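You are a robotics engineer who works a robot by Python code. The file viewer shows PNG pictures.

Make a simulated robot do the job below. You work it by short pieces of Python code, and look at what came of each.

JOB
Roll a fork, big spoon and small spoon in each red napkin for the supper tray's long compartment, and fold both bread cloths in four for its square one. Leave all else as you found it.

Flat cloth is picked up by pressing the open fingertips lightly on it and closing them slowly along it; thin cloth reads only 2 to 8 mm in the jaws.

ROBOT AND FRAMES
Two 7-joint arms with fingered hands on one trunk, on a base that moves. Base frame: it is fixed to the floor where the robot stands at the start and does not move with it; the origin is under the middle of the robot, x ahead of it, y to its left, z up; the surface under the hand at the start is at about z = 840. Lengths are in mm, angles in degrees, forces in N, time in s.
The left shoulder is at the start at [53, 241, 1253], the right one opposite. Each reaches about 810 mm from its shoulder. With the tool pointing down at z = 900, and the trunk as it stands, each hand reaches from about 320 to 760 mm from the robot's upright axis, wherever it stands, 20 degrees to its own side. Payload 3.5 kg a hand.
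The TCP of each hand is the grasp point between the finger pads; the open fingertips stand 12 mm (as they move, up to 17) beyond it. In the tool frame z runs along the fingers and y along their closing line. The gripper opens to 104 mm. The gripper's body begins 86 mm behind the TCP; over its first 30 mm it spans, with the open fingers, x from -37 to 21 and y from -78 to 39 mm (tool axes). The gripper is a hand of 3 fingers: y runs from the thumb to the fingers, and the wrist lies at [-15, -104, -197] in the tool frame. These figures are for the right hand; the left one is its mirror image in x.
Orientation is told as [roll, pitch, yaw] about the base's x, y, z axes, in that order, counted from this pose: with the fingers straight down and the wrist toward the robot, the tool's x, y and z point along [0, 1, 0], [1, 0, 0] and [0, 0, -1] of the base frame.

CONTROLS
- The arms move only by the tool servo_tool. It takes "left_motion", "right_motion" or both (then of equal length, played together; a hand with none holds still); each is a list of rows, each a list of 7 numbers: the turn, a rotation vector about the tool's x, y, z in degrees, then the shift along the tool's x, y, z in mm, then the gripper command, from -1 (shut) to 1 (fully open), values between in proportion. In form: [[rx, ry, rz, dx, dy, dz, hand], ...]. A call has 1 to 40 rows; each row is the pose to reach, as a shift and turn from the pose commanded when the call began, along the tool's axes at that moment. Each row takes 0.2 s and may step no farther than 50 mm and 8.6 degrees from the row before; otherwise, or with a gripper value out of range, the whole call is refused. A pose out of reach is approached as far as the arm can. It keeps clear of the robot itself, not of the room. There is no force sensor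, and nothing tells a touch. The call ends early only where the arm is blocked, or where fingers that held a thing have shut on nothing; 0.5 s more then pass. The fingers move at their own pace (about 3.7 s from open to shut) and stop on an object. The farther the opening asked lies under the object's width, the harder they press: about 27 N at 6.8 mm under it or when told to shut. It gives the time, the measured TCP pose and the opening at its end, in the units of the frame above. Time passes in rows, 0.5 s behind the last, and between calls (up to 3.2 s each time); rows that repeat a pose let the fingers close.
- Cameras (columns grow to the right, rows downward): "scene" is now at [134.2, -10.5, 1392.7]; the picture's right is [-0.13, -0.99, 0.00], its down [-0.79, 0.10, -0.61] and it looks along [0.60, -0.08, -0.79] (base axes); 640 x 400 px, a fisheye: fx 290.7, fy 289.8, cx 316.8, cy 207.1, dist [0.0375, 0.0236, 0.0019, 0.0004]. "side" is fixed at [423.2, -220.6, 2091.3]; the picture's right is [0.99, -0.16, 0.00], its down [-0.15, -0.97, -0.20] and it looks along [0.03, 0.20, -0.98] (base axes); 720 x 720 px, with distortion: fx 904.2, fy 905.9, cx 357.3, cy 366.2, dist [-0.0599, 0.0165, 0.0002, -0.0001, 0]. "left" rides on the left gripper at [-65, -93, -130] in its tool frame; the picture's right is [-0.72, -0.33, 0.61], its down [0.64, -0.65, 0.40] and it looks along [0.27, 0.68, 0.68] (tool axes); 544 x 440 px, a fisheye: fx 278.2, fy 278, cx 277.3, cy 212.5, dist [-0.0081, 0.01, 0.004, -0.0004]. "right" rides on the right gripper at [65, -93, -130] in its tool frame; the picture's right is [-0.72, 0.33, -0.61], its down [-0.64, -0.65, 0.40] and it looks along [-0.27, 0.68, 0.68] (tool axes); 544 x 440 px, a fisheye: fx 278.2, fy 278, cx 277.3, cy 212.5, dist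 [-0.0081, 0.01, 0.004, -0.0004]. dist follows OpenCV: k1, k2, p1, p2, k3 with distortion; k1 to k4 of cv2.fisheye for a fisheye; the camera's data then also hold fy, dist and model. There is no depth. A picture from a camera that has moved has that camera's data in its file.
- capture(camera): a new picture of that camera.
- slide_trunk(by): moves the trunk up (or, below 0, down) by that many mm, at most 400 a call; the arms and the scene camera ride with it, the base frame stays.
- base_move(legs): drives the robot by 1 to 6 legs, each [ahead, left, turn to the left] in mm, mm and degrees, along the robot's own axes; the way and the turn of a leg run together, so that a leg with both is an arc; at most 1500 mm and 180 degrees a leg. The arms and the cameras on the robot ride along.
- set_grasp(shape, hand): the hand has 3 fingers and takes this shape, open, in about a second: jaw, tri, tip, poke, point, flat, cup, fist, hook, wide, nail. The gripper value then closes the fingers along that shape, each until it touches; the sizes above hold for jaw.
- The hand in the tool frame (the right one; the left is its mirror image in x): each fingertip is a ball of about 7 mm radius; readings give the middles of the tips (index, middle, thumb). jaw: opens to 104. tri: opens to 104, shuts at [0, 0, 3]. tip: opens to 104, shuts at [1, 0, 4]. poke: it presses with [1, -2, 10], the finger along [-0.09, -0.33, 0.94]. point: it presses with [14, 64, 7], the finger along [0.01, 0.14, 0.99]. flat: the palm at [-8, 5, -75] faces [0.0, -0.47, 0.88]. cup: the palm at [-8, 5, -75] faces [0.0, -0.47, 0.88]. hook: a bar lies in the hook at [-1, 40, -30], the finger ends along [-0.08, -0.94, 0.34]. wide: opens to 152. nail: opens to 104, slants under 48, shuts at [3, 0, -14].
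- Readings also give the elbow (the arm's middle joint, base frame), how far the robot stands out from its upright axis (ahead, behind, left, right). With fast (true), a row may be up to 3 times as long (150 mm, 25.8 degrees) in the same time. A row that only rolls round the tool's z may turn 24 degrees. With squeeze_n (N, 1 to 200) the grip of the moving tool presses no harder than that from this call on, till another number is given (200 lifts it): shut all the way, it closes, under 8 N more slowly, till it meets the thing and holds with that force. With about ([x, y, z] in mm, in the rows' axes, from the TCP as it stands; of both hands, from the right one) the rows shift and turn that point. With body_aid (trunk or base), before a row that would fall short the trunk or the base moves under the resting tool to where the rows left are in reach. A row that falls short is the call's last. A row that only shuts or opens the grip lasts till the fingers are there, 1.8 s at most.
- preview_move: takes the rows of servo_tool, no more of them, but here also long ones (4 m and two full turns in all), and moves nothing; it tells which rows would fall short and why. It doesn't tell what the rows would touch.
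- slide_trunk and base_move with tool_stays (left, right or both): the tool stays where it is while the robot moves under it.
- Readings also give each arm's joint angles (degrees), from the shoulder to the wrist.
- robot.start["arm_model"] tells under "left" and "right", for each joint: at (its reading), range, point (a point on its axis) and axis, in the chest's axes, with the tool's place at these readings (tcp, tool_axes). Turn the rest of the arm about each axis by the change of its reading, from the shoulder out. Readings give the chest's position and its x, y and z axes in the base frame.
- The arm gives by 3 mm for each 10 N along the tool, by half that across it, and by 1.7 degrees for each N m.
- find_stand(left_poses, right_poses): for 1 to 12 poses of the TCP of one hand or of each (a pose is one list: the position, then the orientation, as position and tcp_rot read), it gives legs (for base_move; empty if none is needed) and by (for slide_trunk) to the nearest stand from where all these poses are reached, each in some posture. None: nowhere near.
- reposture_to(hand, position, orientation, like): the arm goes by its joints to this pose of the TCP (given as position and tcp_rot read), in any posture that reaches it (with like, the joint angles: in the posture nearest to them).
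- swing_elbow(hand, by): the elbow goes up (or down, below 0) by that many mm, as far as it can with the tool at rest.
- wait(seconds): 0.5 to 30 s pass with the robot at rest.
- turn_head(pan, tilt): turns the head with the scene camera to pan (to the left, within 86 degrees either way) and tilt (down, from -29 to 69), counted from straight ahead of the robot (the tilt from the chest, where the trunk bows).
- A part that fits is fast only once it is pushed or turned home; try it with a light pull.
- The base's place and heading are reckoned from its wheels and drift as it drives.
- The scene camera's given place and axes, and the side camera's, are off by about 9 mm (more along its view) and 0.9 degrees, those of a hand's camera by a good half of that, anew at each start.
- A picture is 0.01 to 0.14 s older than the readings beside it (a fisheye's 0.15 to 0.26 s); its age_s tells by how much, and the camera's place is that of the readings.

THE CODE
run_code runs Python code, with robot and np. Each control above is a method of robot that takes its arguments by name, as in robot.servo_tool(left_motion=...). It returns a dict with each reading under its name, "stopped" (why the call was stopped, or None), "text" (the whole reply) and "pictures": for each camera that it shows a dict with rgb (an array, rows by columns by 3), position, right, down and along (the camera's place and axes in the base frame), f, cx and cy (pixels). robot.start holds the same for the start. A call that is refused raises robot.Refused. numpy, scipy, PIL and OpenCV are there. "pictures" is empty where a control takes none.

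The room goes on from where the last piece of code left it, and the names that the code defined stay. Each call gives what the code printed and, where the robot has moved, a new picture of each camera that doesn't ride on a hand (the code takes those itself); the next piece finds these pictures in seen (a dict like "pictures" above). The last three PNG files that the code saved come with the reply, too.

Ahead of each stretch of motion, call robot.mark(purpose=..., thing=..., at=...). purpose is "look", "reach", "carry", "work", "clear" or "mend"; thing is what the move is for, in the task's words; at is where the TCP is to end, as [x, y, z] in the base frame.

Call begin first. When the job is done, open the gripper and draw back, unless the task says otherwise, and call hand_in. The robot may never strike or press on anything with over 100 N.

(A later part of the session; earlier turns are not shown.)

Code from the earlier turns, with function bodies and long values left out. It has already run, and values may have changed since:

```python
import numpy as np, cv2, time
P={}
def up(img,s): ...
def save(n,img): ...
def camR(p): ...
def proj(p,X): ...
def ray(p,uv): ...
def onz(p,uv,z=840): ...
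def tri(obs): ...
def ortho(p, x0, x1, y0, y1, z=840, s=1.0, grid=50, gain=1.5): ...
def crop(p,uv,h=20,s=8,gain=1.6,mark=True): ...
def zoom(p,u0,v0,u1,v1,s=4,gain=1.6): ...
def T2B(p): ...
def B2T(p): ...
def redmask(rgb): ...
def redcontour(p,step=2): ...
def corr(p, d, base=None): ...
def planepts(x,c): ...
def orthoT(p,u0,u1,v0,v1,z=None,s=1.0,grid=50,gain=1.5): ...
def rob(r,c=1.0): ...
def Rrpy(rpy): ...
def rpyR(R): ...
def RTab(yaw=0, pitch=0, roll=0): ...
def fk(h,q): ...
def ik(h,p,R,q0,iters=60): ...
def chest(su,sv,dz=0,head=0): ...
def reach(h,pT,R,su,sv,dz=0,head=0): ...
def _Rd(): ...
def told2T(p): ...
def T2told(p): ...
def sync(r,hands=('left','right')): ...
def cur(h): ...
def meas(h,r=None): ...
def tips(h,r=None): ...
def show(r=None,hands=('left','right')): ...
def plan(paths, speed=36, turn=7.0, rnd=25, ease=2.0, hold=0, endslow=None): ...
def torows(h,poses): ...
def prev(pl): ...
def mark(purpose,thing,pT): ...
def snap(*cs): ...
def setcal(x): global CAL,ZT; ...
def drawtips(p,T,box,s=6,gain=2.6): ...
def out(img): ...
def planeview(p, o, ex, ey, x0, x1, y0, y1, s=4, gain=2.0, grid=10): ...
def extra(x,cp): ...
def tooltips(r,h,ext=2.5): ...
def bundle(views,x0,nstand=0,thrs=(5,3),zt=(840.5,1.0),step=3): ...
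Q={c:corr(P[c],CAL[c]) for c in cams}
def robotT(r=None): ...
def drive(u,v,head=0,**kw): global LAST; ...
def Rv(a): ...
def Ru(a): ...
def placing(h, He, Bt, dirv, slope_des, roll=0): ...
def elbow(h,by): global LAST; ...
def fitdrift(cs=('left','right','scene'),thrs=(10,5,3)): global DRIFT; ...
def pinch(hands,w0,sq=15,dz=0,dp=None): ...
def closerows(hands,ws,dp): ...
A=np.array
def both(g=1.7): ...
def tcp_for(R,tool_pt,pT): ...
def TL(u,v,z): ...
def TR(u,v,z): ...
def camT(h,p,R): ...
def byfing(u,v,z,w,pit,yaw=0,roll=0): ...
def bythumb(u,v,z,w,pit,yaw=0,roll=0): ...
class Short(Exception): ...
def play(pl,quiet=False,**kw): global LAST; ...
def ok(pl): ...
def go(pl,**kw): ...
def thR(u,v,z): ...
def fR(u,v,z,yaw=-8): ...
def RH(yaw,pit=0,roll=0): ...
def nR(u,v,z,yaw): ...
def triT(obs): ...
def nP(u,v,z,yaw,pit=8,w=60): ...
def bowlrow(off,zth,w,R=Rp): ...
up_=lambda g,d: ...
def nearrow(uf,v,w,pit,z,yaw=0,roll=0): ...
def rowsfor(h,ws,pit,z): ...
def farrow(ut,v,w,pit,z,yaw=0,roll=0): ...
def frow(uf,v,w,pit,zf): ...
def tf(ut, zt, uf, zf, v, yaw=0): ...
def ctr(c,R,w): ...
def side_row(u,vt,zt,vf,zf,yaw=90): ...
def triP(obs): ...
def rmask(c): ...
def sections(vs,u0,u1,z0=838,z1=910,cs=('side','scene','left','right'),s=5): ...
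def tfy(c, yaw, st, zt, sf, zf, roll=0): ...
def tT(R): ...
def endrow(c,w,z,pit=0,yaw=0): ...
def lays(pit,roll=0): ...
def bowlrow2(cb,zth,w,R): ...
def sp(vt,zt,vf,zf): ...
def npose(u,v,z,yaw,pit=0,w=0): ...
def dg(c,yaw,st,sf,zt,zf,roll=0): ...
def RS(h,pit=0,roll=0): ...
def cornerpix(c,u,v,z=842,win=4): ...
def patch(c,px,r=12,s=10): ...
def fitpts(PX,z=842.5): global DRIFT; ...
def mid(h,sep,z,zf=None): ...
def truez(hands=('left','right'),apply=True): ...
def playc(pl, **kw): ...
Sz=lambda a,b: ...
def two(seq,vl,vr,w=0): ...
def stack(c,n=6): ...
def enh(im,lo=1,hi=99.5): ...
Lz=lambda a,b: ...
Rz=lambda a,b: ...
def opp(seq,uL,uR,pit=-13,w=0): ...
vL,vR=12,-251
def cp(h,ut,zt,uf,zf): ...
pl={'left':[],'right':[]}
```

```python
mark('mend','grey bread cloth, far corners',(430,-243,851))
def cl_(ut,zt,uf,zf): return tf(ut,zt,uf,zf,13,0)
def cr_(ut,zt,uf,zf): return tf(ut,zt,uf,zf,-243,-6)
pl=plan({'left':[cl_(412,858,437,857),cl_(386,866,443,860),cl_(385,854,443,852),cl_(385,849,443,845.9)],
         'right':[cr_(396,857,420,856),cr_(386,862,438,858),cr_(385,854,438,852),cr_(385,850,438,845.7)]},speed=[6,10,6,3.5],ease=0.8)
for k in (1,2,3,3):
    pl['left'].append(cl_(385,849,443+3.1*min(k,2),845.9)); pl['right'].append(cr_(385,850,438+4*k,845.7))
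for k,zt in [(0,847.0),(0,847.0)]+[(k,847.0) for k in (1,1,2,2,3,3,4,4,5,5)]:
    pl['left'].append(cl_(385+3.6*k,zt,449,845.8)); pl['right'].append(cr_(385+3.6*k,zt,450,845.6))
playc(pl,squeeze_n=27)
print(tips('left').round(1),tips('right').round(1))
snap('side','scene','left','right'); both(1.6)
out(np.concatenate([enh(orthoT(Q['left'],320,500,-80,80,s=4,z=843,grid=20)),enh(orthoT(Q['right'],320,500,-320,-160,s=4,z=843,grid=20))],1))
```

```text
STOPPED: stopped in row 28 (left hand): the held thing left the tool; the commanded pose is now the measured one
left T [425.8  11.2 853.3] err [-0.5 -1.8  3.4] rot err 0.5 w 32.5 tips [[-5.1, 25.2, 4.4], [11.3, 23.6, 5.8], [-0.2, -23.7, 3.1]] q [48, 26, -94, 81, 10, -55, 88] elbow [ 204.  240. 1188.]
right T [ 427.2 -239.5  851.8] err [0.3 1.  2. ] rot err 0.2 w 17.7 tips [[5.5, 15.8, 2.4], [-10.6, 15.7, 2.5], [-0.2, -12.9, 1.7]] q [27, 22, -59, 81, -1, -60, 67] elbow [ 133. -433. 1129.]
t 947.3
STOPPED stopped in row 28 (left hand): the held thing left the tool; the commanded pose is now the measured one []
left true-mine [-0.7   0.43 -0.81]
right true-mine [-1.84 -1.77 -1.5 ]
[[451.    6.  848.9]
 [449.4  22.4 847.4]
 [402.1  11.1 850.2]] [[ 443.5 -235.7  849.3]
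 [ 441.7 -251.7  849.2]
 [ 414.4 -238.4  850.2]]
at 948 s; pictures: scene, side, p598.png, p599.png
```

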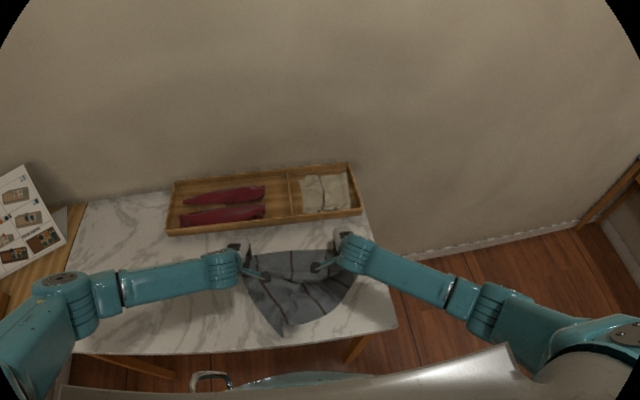

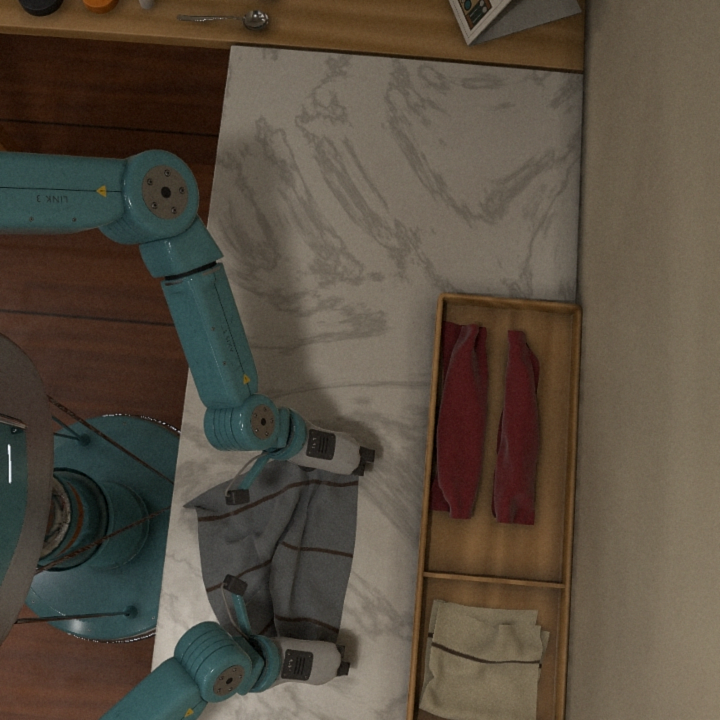

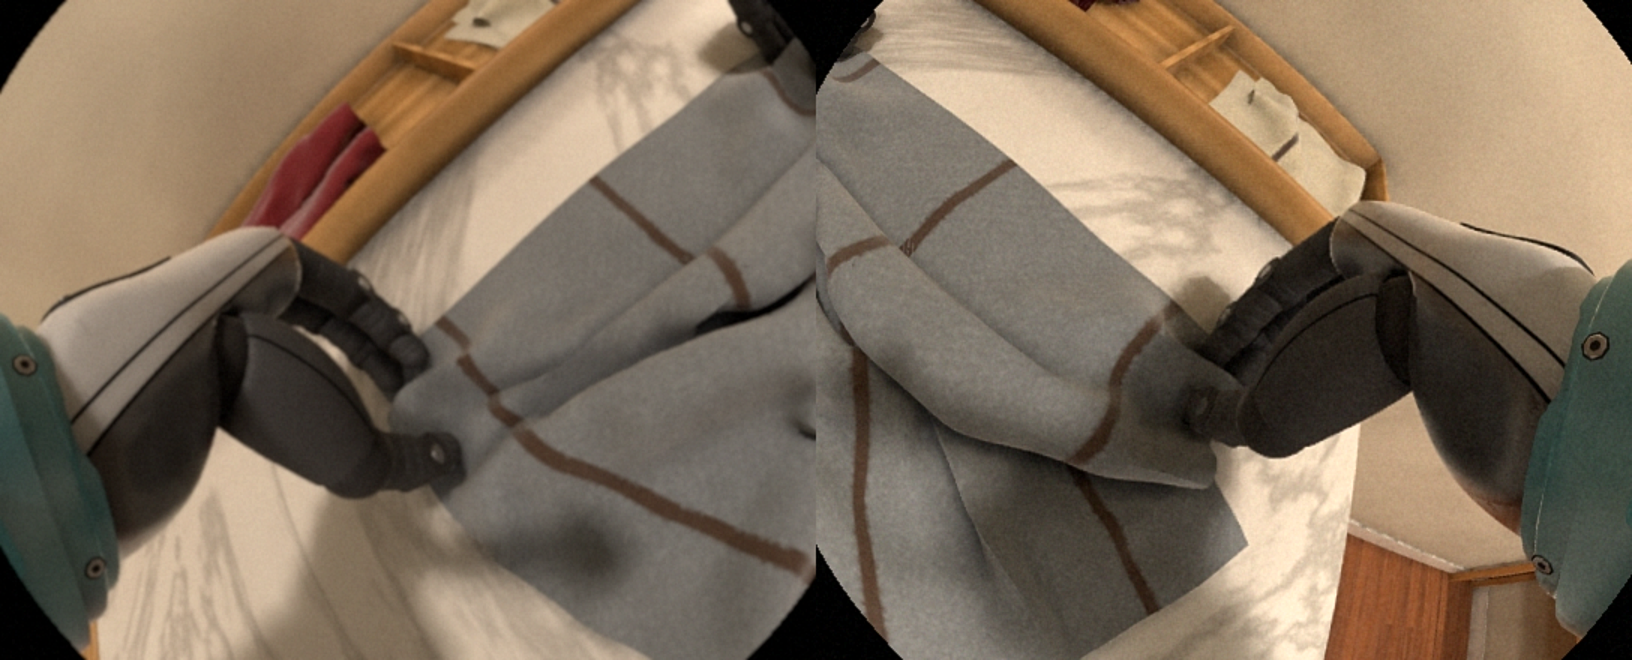

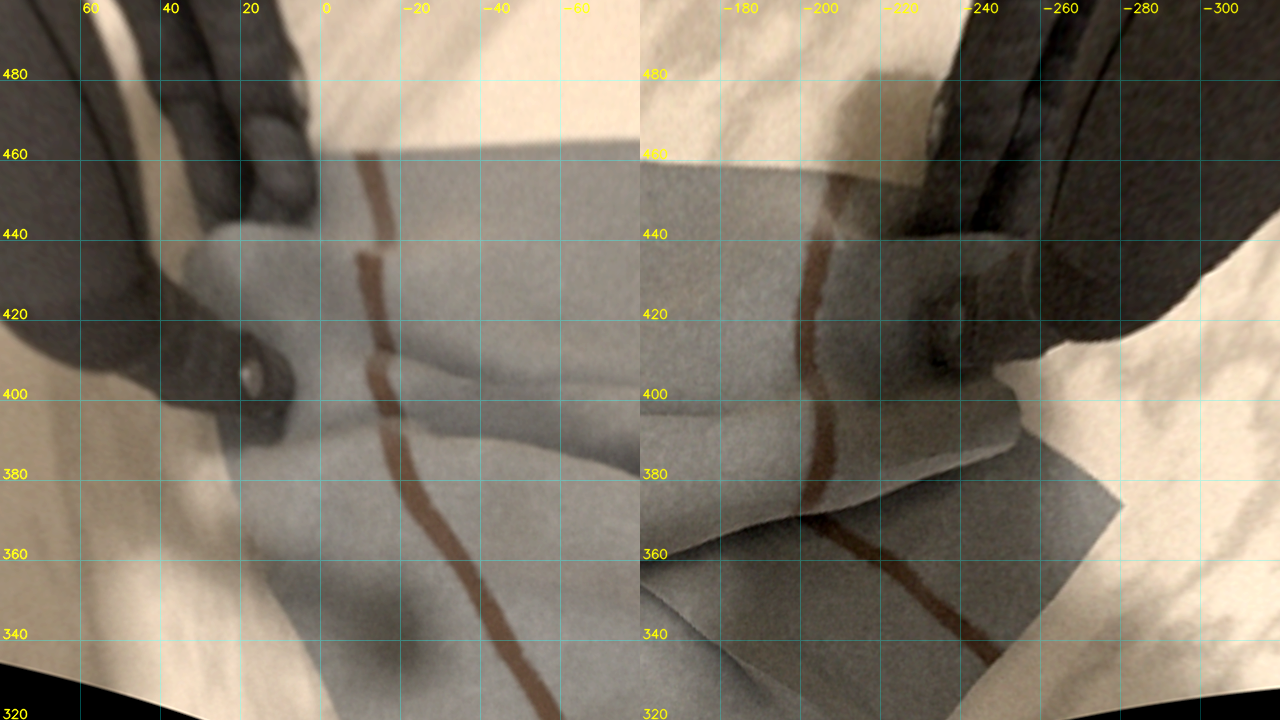

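```python
pl={'left':[],'right':[]}
for k in range(1,8):
    pl['left'].append(cl_(402+4.6*k,847.6,450,847.0)); pl['right'].append(cr_(413+2.1*k,847.6,443,847.0))
for h in pl: pl[h]+=[(pl[h][-1][0]+[0,0,0.5],pl[h][-1][1],0)]*3
playc(pl,squeeze_n=27)
print(tips('left').round(1),tips('right').round(1))
mark('work','grey bread cloth, first fold',(470,-241,1115))
pl=plan({'left':[(A([443,13,878.]),RTab(0),0),(A([455,13,1000.]),RTab(0,3),0),(A([470,13,1118.]),RTab(0,3),0)],
         'right':[(A([437,-242,878.]),RTab(-4),0),(A([455,-241,1000.]),RTab(0,3),0),(A([470,-241,1118.]),RTab(0,3),0)]},speed=[8,22,24],ease=2); go(pl)
snap('side','scene','left','right'); both(1.6)
out(enh(zoom(P['scene'],200,180,420,370,s=5,gain=1.3)))
```

```text
left T [443.5  13.2 852.4] err [1.2 0.2 1. ] rot err 0.2 w 2.5 tips [[-6.1, 8.8, 3.3], [10.0, 3.2, 1.3], [-3.3, -2.9, -0.5]] q [49, 24, -93, 77, 10, -53, 87] elbow [ 207.  234. 1188.]
right T [ 435.1 -242.   852.9] err [-0.5  0.2  1.5] rot err 0.2 w 2.5 tips [[3.2, 7.1, 2.6], [-11.0, 7.8, 3.8], [-2.9, 0.1, -0.1]] q [27, 21, -59, 80, -3, -58, 67] elbow [ 134. -433. 1129.]
t 950.5
[[452.3   7.1 849.3]
 [446.7  23.2 851.1]
 [440.6   9.9 852.8]] [[ 442.5 -239.6  850.4]
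 [ 441.8 -253.8  849.3]
 [ 434.9 -244.9  853. ]]
16 rows: every row is in reach
left T [ 471.5   13.  1117.2] err [ 1.5 -0.  -0.8] rot err 0.4 w 1.9 tips [[-6.1, 8.8, 3.3], [10.0, 3.2, 1.3], [-3.3, -2.9, -0.5]] q [75, 34, -82, 105, 45, -81, 71] elbow [ 256.  280. 1315.]
right T [ 470.2 -241.1 1118.9] err [ 0.2 -0.1  0.9] rot err 0.2 w 2.5 tips [[2.8, 6.5, 3.2], [-11.0, 7.8, 3.8], [-2.9, 0.1, -0.1]] q [50, 27, -49, 106, 29, -95, 51] elbow [ 220. -463. 1216.]
t 954.4
at 955 s; pictures: scene, side, p600.png, p601.png
```

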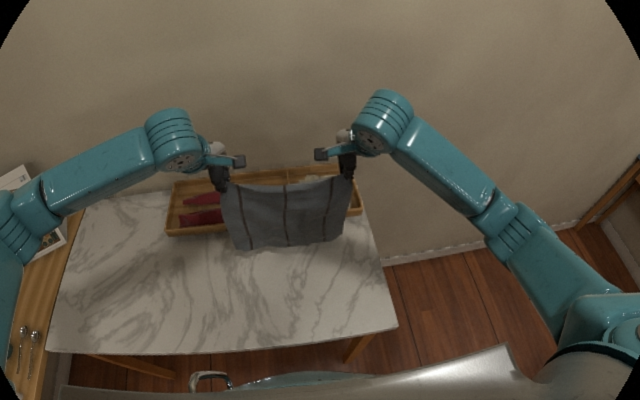

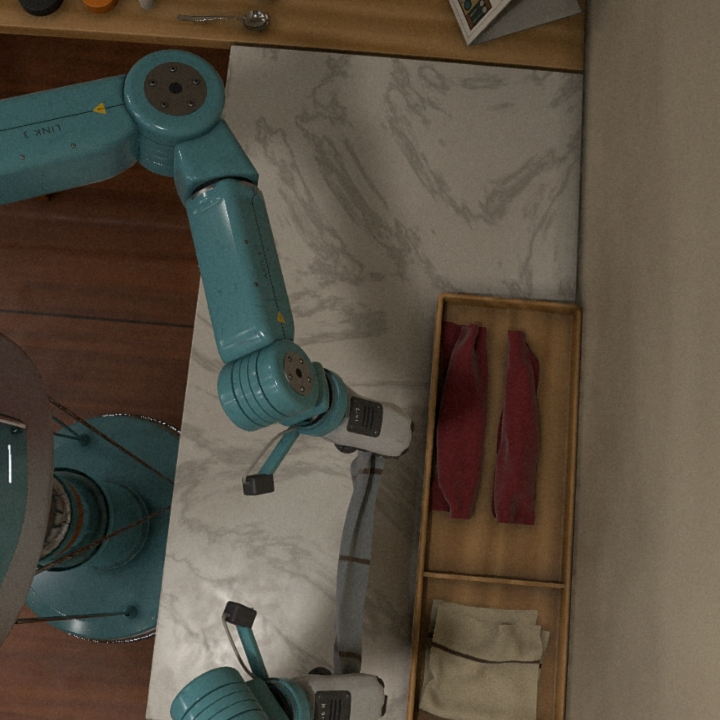

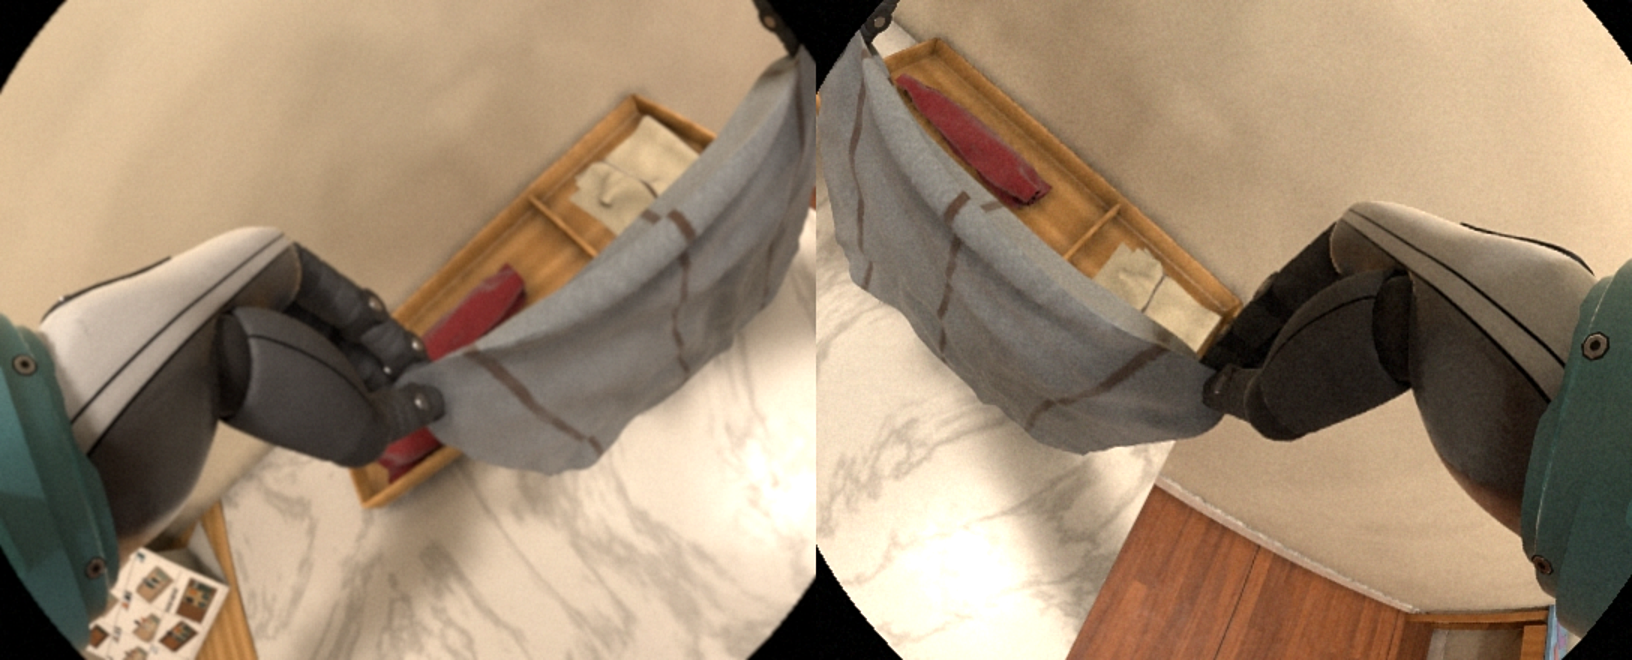

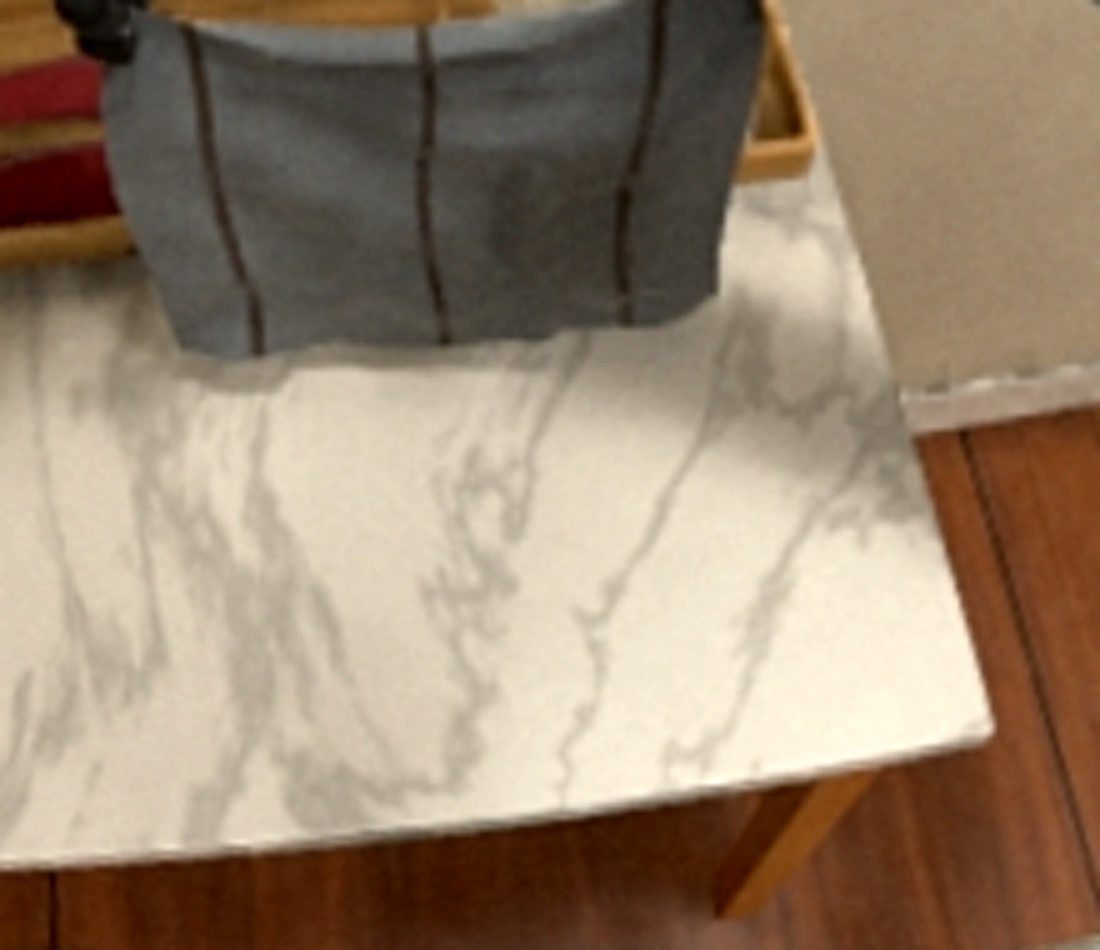

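```python
print('s2 end',triP([('left',(688/1.5,373/1.5)),('right',((941-816)/1.5,352/1.5)),('scene',(200+446/5,180+343/5))]))
print('s1 end',triP([('left',(601/1.5,452/1.5)),('right',((866-816)/1.5,287/1.5)),('scene',(200+258/5,180+353/5))]))
print('s3 end',triP([('left',(765/1.5,305/1.5)),('right',((1027-816)/1.5,428/1.5)),('scene',(200+627/5,180+322/5))]))
seq=[(484,1114,1),(500,1108,-2),(456,1070,-6),(413,1034,-9),(373,998,-11),(342,966,-11),(326,946,-10),(323,942,-10)]
pl=two(seq,14,-242)
if ok(pl):
    mark('work','grey bread cloth, first fold',(323,-242,942))
    play(pl,fast=True,squeeze_n=27)
    snap('scene','side','left','right')
    both(1.7)
    out(enh(orthoT(Q['side'],250,570,-340,90,s=2.5,z=842,grid=20)))
```

```text
s2 end (array([ 462.1, -105.3,  872.5]), [5.6, 7.4, 6.7])
s1 end (array([456.6,  -6.5, 880. ]), [0.9, 1.4, 1.2])
s3 end (array([ 460.9, -204.8,  870.3]), [3.7, 4.8, 3.9])
8 rows: every row is in reach
left T [323.5  14.  941.3] err [ 0.5 -0.  -0.7] rot err 0.3 w 1.6 tips [[-6.9, 8.2, 3.8], [10.4, 2.0, 1.2], [-2.5, -2.4, 0.2]] q [47, 38, -101, 119, -9, -83, 100] elbow [ 177.  296. 1200.]
right T [ 322.6 -242.2  942. ] err [-0.4 -0.2  0. ] rot err 0.3 w 2.2 tips [[6.3, 6.9, 2.9], [-11.0, 9.2, 3.6], [-2.1, -0.9, -0.1]] q [15, 38, -64, 120, -17, -74, 74] elbow [  67. -510. 1141.]
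t 958.7
at 959 s; pictures: scene, side, p602.png, p603.png
```

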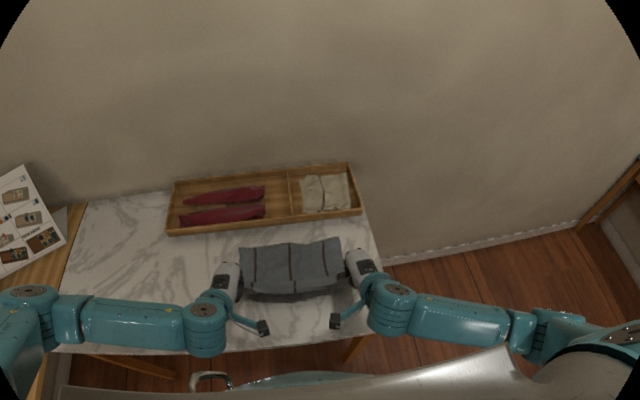

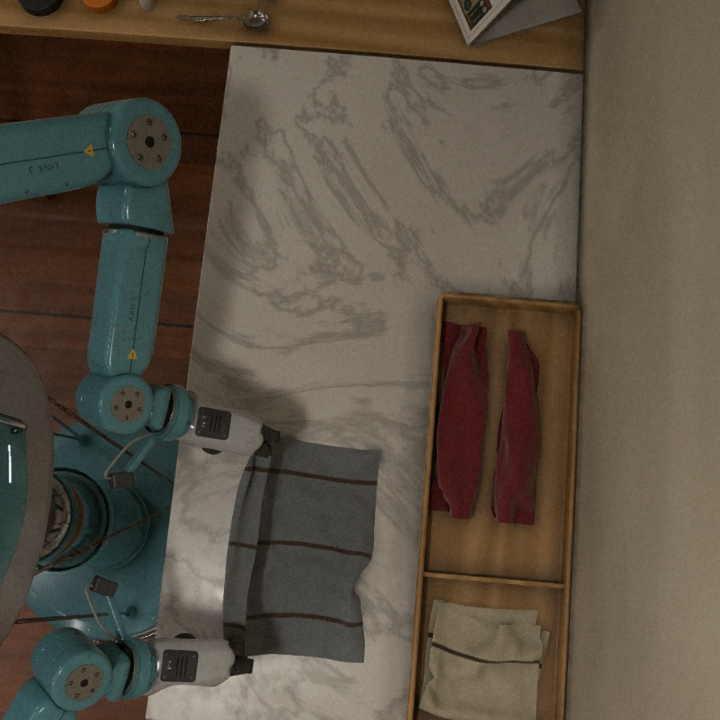

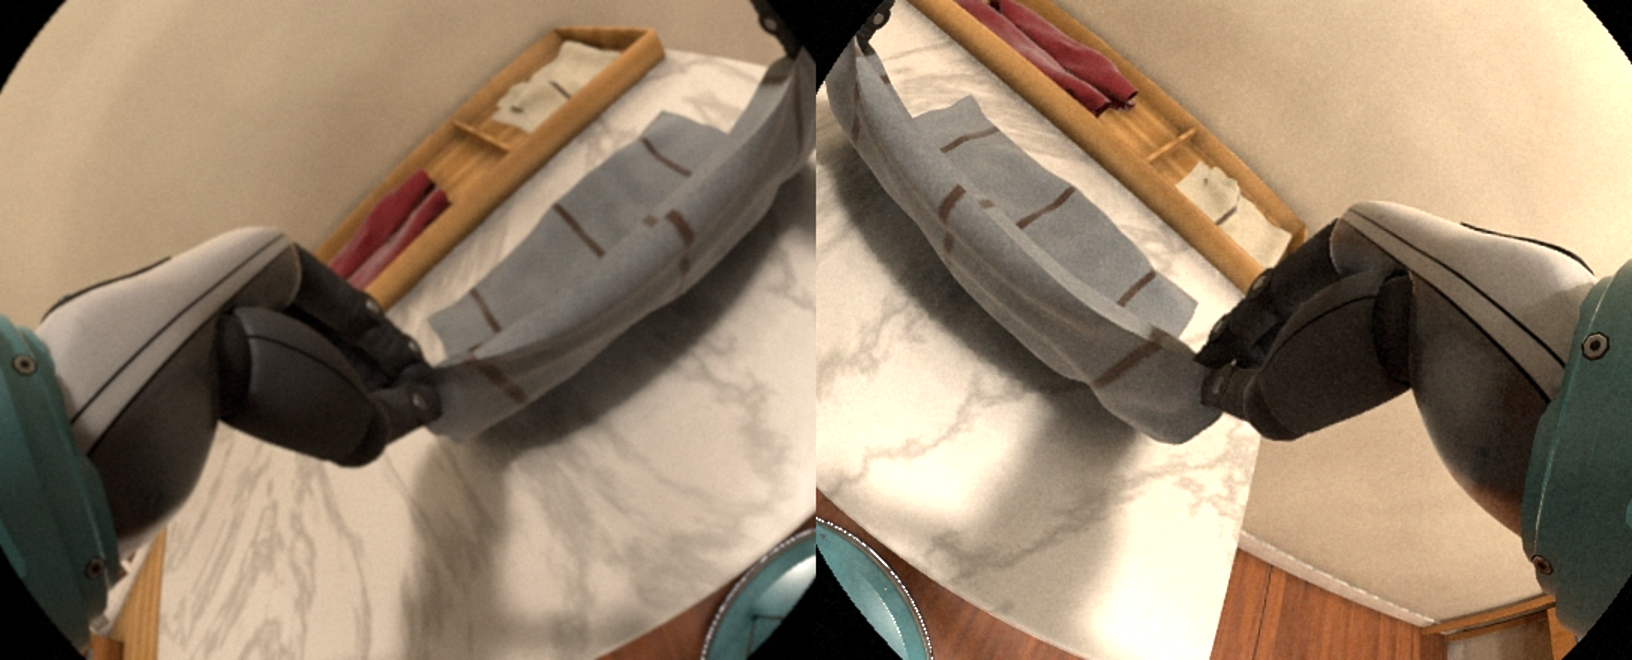

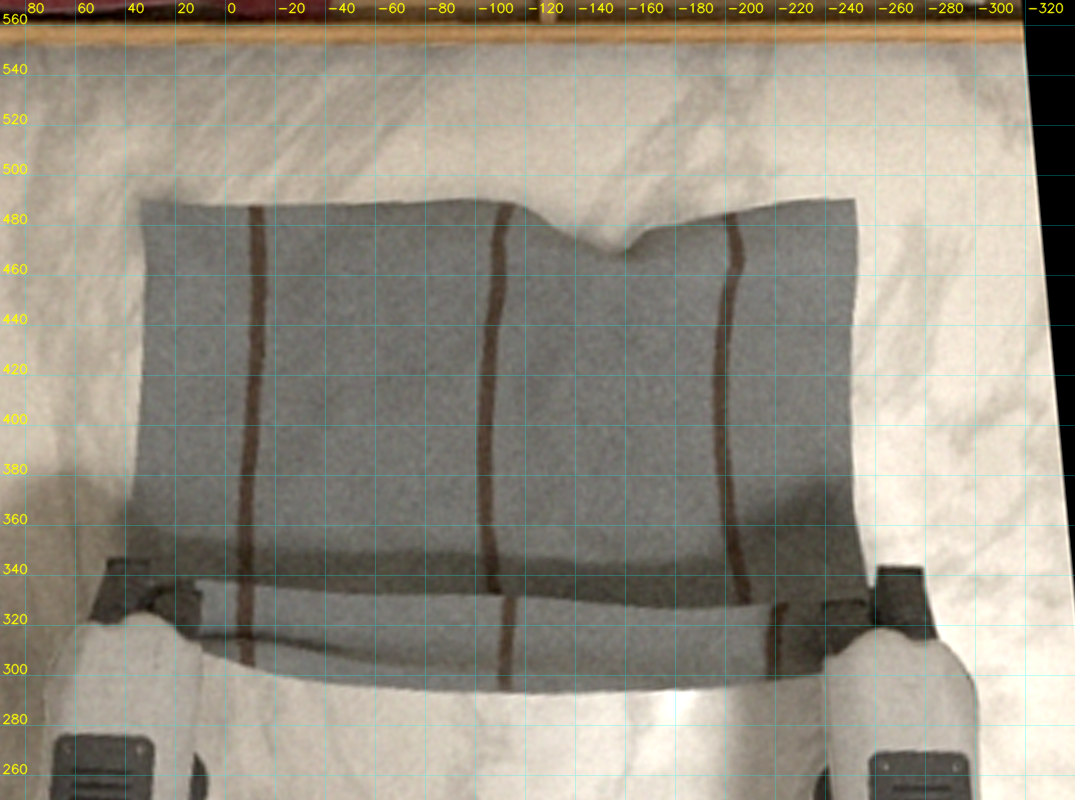

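```python
mark('work','grey bread cloth, first fold',(434,-235,858))
way=[(352,938,-6,17,-239),(392,910,0,20,-236),(422,878,3,21,-235),(433,860,2,21,-235)]
pl=plan({'left':[endrow((u,a),0,z,p_) for u,z,p_,a,b in way],'right':[endrow((u,b),0,z,p_) for u,z,p_,a,b in way]},speed=[14,16,14,8],ease=1.5); go(pl,squeeze_n=27)
snap('scene','side','left','right')
both(1.7)
out(enh(orthoT(Q['side'],300,540,-320,90,s=2.8,z=842,grid=20)))
out(np.concatenate([enh(orthoT(Q['left'],320,530,-100,80,s=3.5,z=843,grid=20)),enh(orthoT(Q['right'],320,530,-300,-120,s=3.5,z=843,grid=20))],1))
```

```text
13 rows: every row is in reach
left T [433.1  20.7 859.7] err [ 0.1 -0.3 -0.3] rot err 0.3 w 1.6 tips [[-6.9, 8.2, 3.8], [10.4, 3.7, 0.9], [-2.5, -2.4, 0.2]] q [52, 26, -96, 81, 16, -54, 86] elbow [ 213.  244. 1201.]
right T [ 432.8 -235.4  860.7] err [-0.2 -0.4  0.7] rot err 0.2 w 1.9 tips [[6.3, 6.9, 2.9], [-11.0, 9.2, 3.6], [-2.1, -0.9, -0.1]] q [30, 23, -62, 81, 6, -58, 61] elbow [ 146. -442. 1140.]
t 961.7
at 962 s; pictures: scene, side, p604.png, p605.png, p606.png
```

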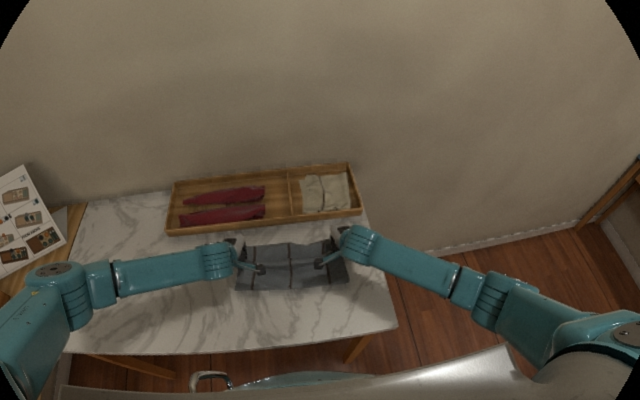

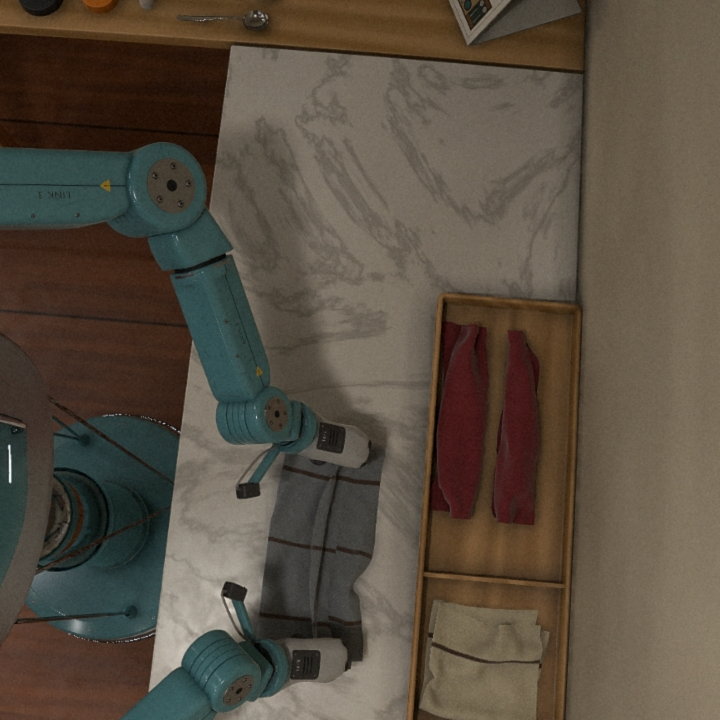

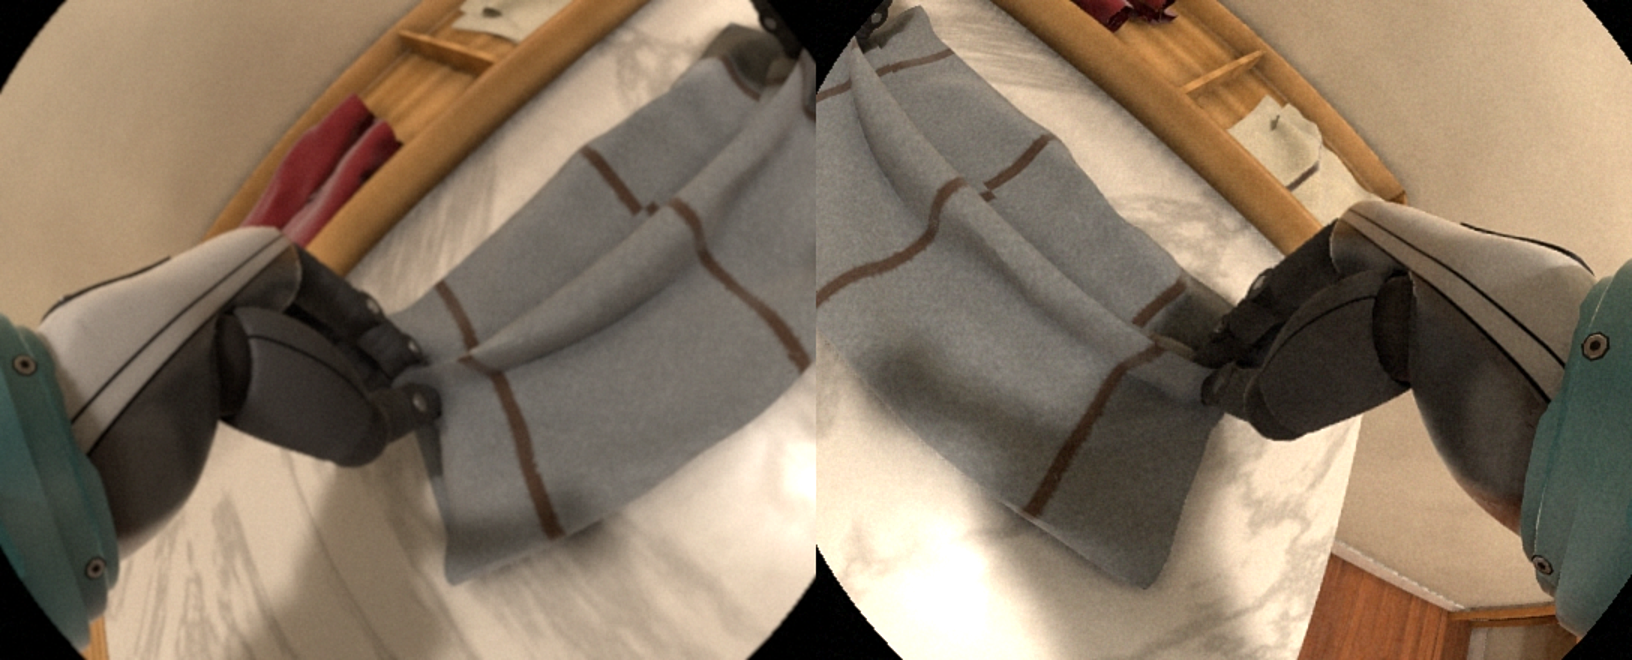

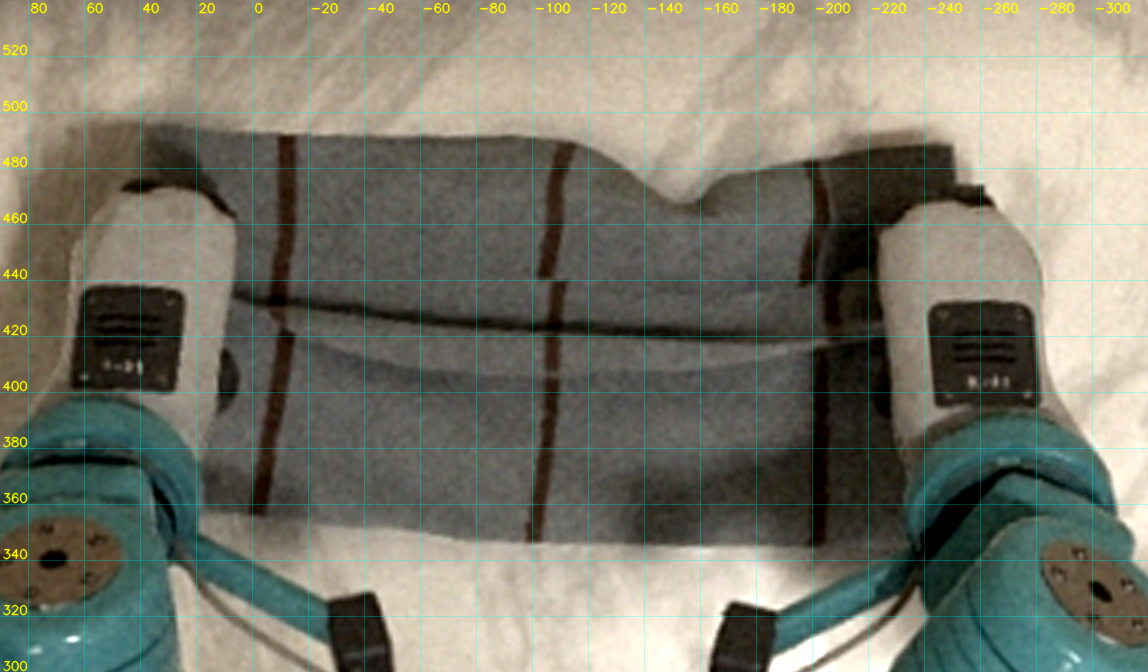

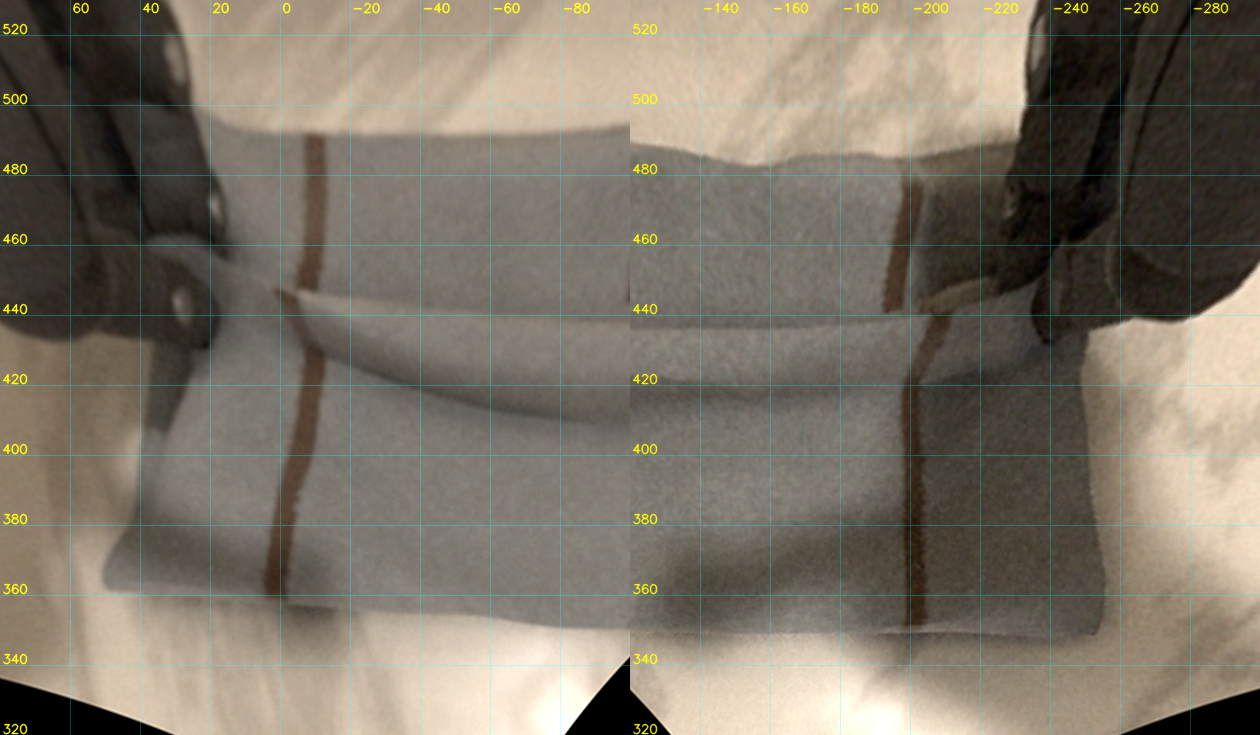

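```python
def cl_(ut,zt,uf,zf): return tf(ut,zt,uf,zf,20,0)
def cr_(ut,zt,uf,zf): return tf(ut,zt,uf,zf,-234,0)
pl=plan({'left':[endrow((424,20),0,860),cl_(416,849,430.6,848.2)],'right':[endrow((433,-234),0,858),cr_(428,849,442.6,848.2)]},speed=[6,4],ease=0.8)
for k in list(range(1,13))+[12]:
    pl['left'].append(cl_(416,848.3,432+4.5*k,847.4)); pl['right'].append(cr_(428,848.3,444+3.4*k,847.3))
playc(pl)
print(tips('left').round(1),tips('right').round(1))
snap('scene','side','left','right')
both(1.7)
out(enh(orthoT(Q['side'],300,540,-320,90,s=2.8,z=842,grid=20)))
out(np.concatenate([enh(orthoT(Q['left'],320,530,-100,80,s=3.5,z=843,grid=20)),enh(orthoT(Q['right'],320,530,-300,-120,s=3.5,z=843,grid=20))],1))
```

```text
left T [451.6  19.4 852.8] err [ 0.3 -0.6  1.4] rot err 0.1 w 58.3 tips [[-6.0, 38.2, 4.5], [11.2, 34.6, 4.6], [-0.2, -36.2, 3.1]] q [52, 24, -96, 76, 13, -51, 88] elbow [ 216.  232. 1198.]
right T [ 456.2 -234.2  852.6] err [-0.5 -0.2  1.3] rot err 0.2 w 45.9 tips [[5.7, 29.7, 3.8], [-10.4, 29.4, 4.1], [0.0, -31.5, 3.3]] q [32, 20, -61, 74, 5, -53, 60] elbow [ 156. -427. 1140.]
t 965.8
[[489.8  13.4 848.4]
 [486.3  30.6 848.3]
 [415.4  19.2 849.6]] [[ 485.9 -228.5  848.7]
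 [ 485.6 -244.6  848.5]
 [ 424.7 -234.3  849.4]]
at 966 s; pictures: scene, side, p607.png, p608.png, p609.png
```

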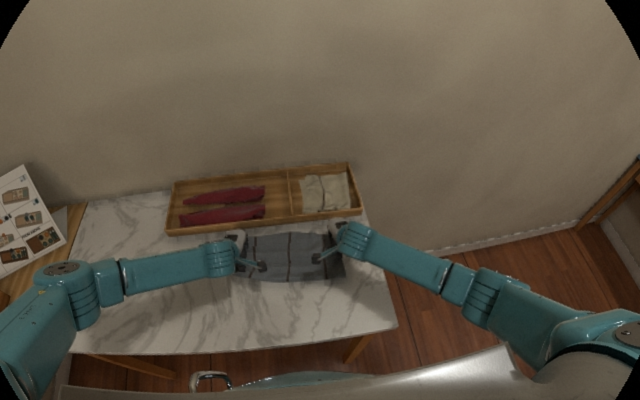

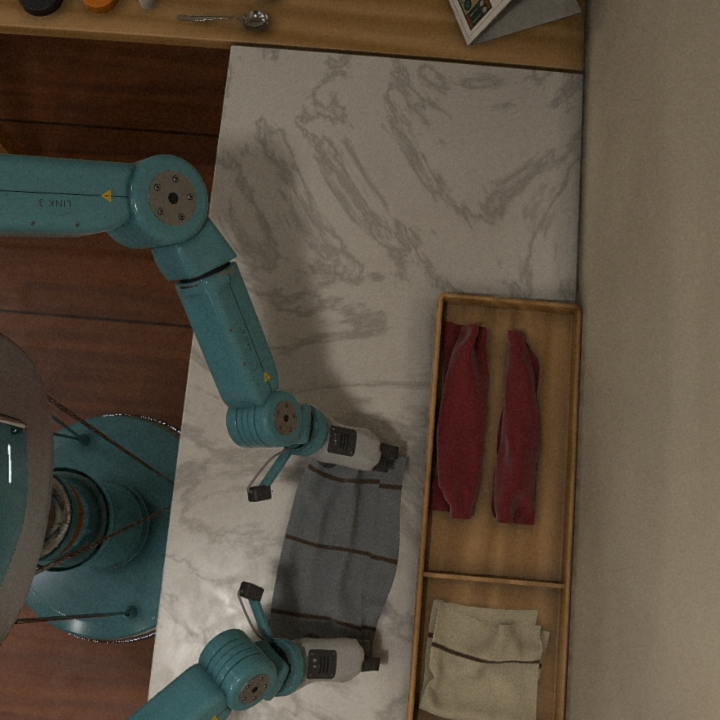

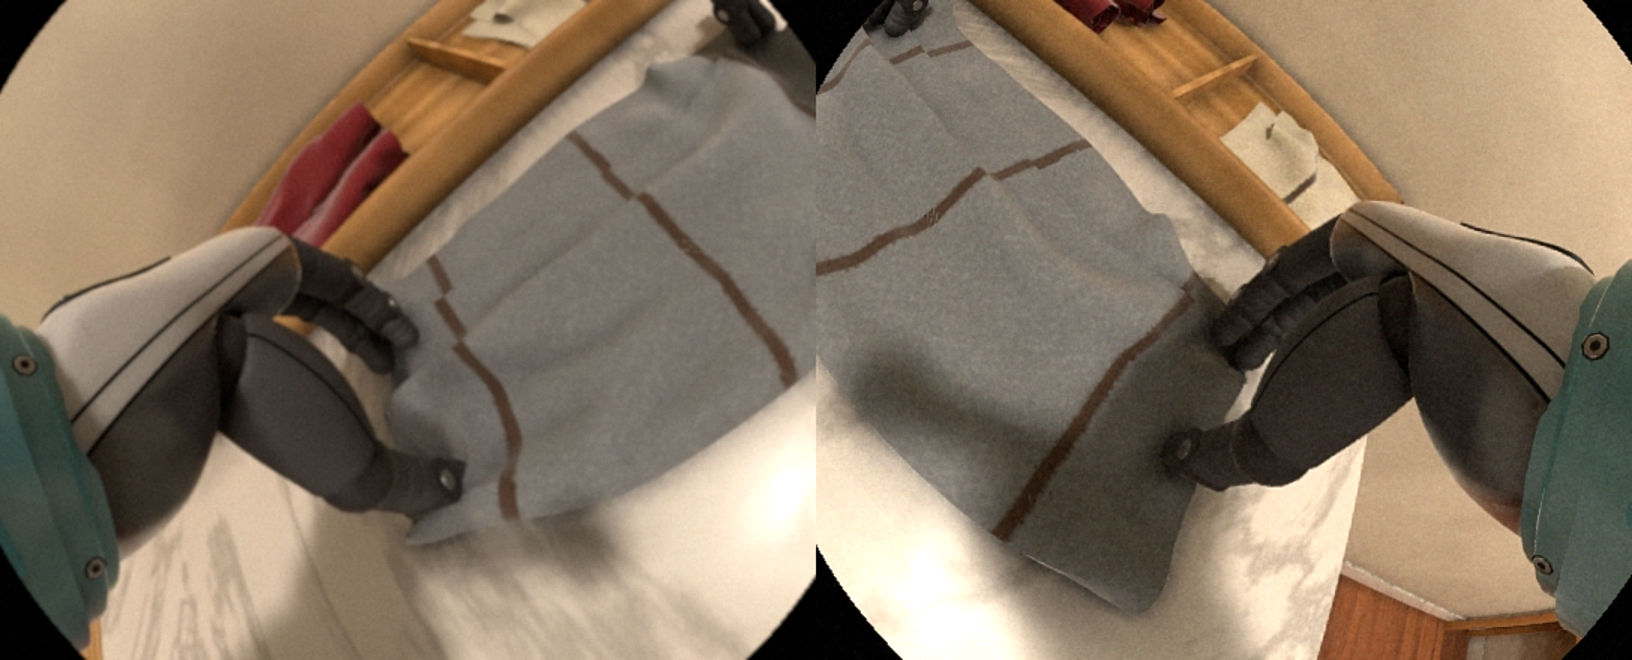

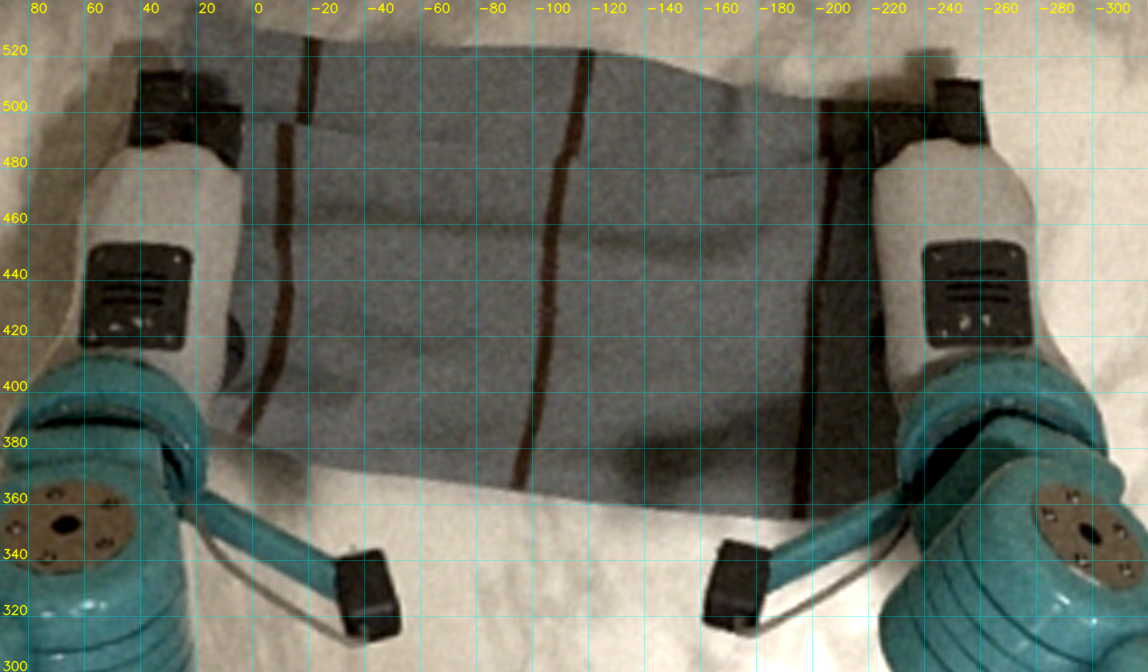

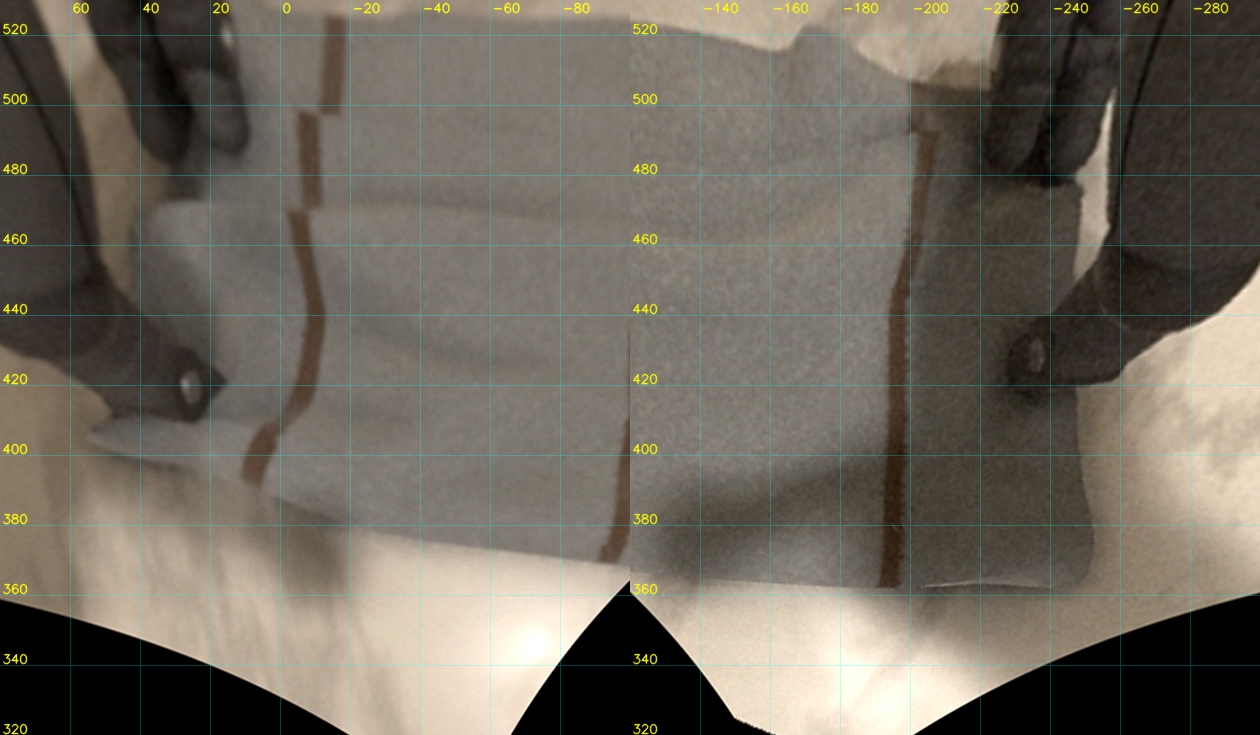

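```python
mark('clear','grey bread cloth',(462,-234,890))
pl=plan({'left':[(A([454,20,868.]),RTab(0),56),(A([466,18,892.]),RTab(0),50)],'right':[(A([457,-234,868.]),RTab(0),46),(A([462,-234,892.]),RTab(0),46)]},speed=[8,12],ease=1.0); go(pl)
for c in ('side','left','right','scene'): stack(c,5)
both(1.7)
out(enh(orthoT(Q['side'],320,560,-320,90,s=2.8,z=842,grid=20)))
out(np.concatenate([enh(orthoT(Q['left'],330,550,-120,80,s=3.5,z=843,grid=20)),enh(orthoT(Q['right'],330,550,-290,-90,s=3.5,z=843,grid=20))],1))
```

```text
6 rows: every row is in reach
left T [465.9  18.  891. ] err [-0.1 -0.  -1. ] rot err 0.2 w 49.3 tips [[-5.6, 32.2, 4.0], [11.5, 31.9, 4.6], [0.4, -33.4, 3.3]] q [57, 26, -96, 80, 19, -54, 85] elbow [ 230.  241. 1220.]
right T [ 462.3 -234.5  892.4] err [ 0.3 -0.5  0.4] rot err 0.2 w 45.3 tips [[5.7, 29.7, 3.8], [-11.4, 29.8, 3.8], [0.8, -31.2, 3.3]] q [34, 23, -61, 82, 8, -60, 59] elbow [ 164. -441. 1151.]
t 967.9
at 968 s; pictures: scene, side, p610.png, p611.png, p612.png
```

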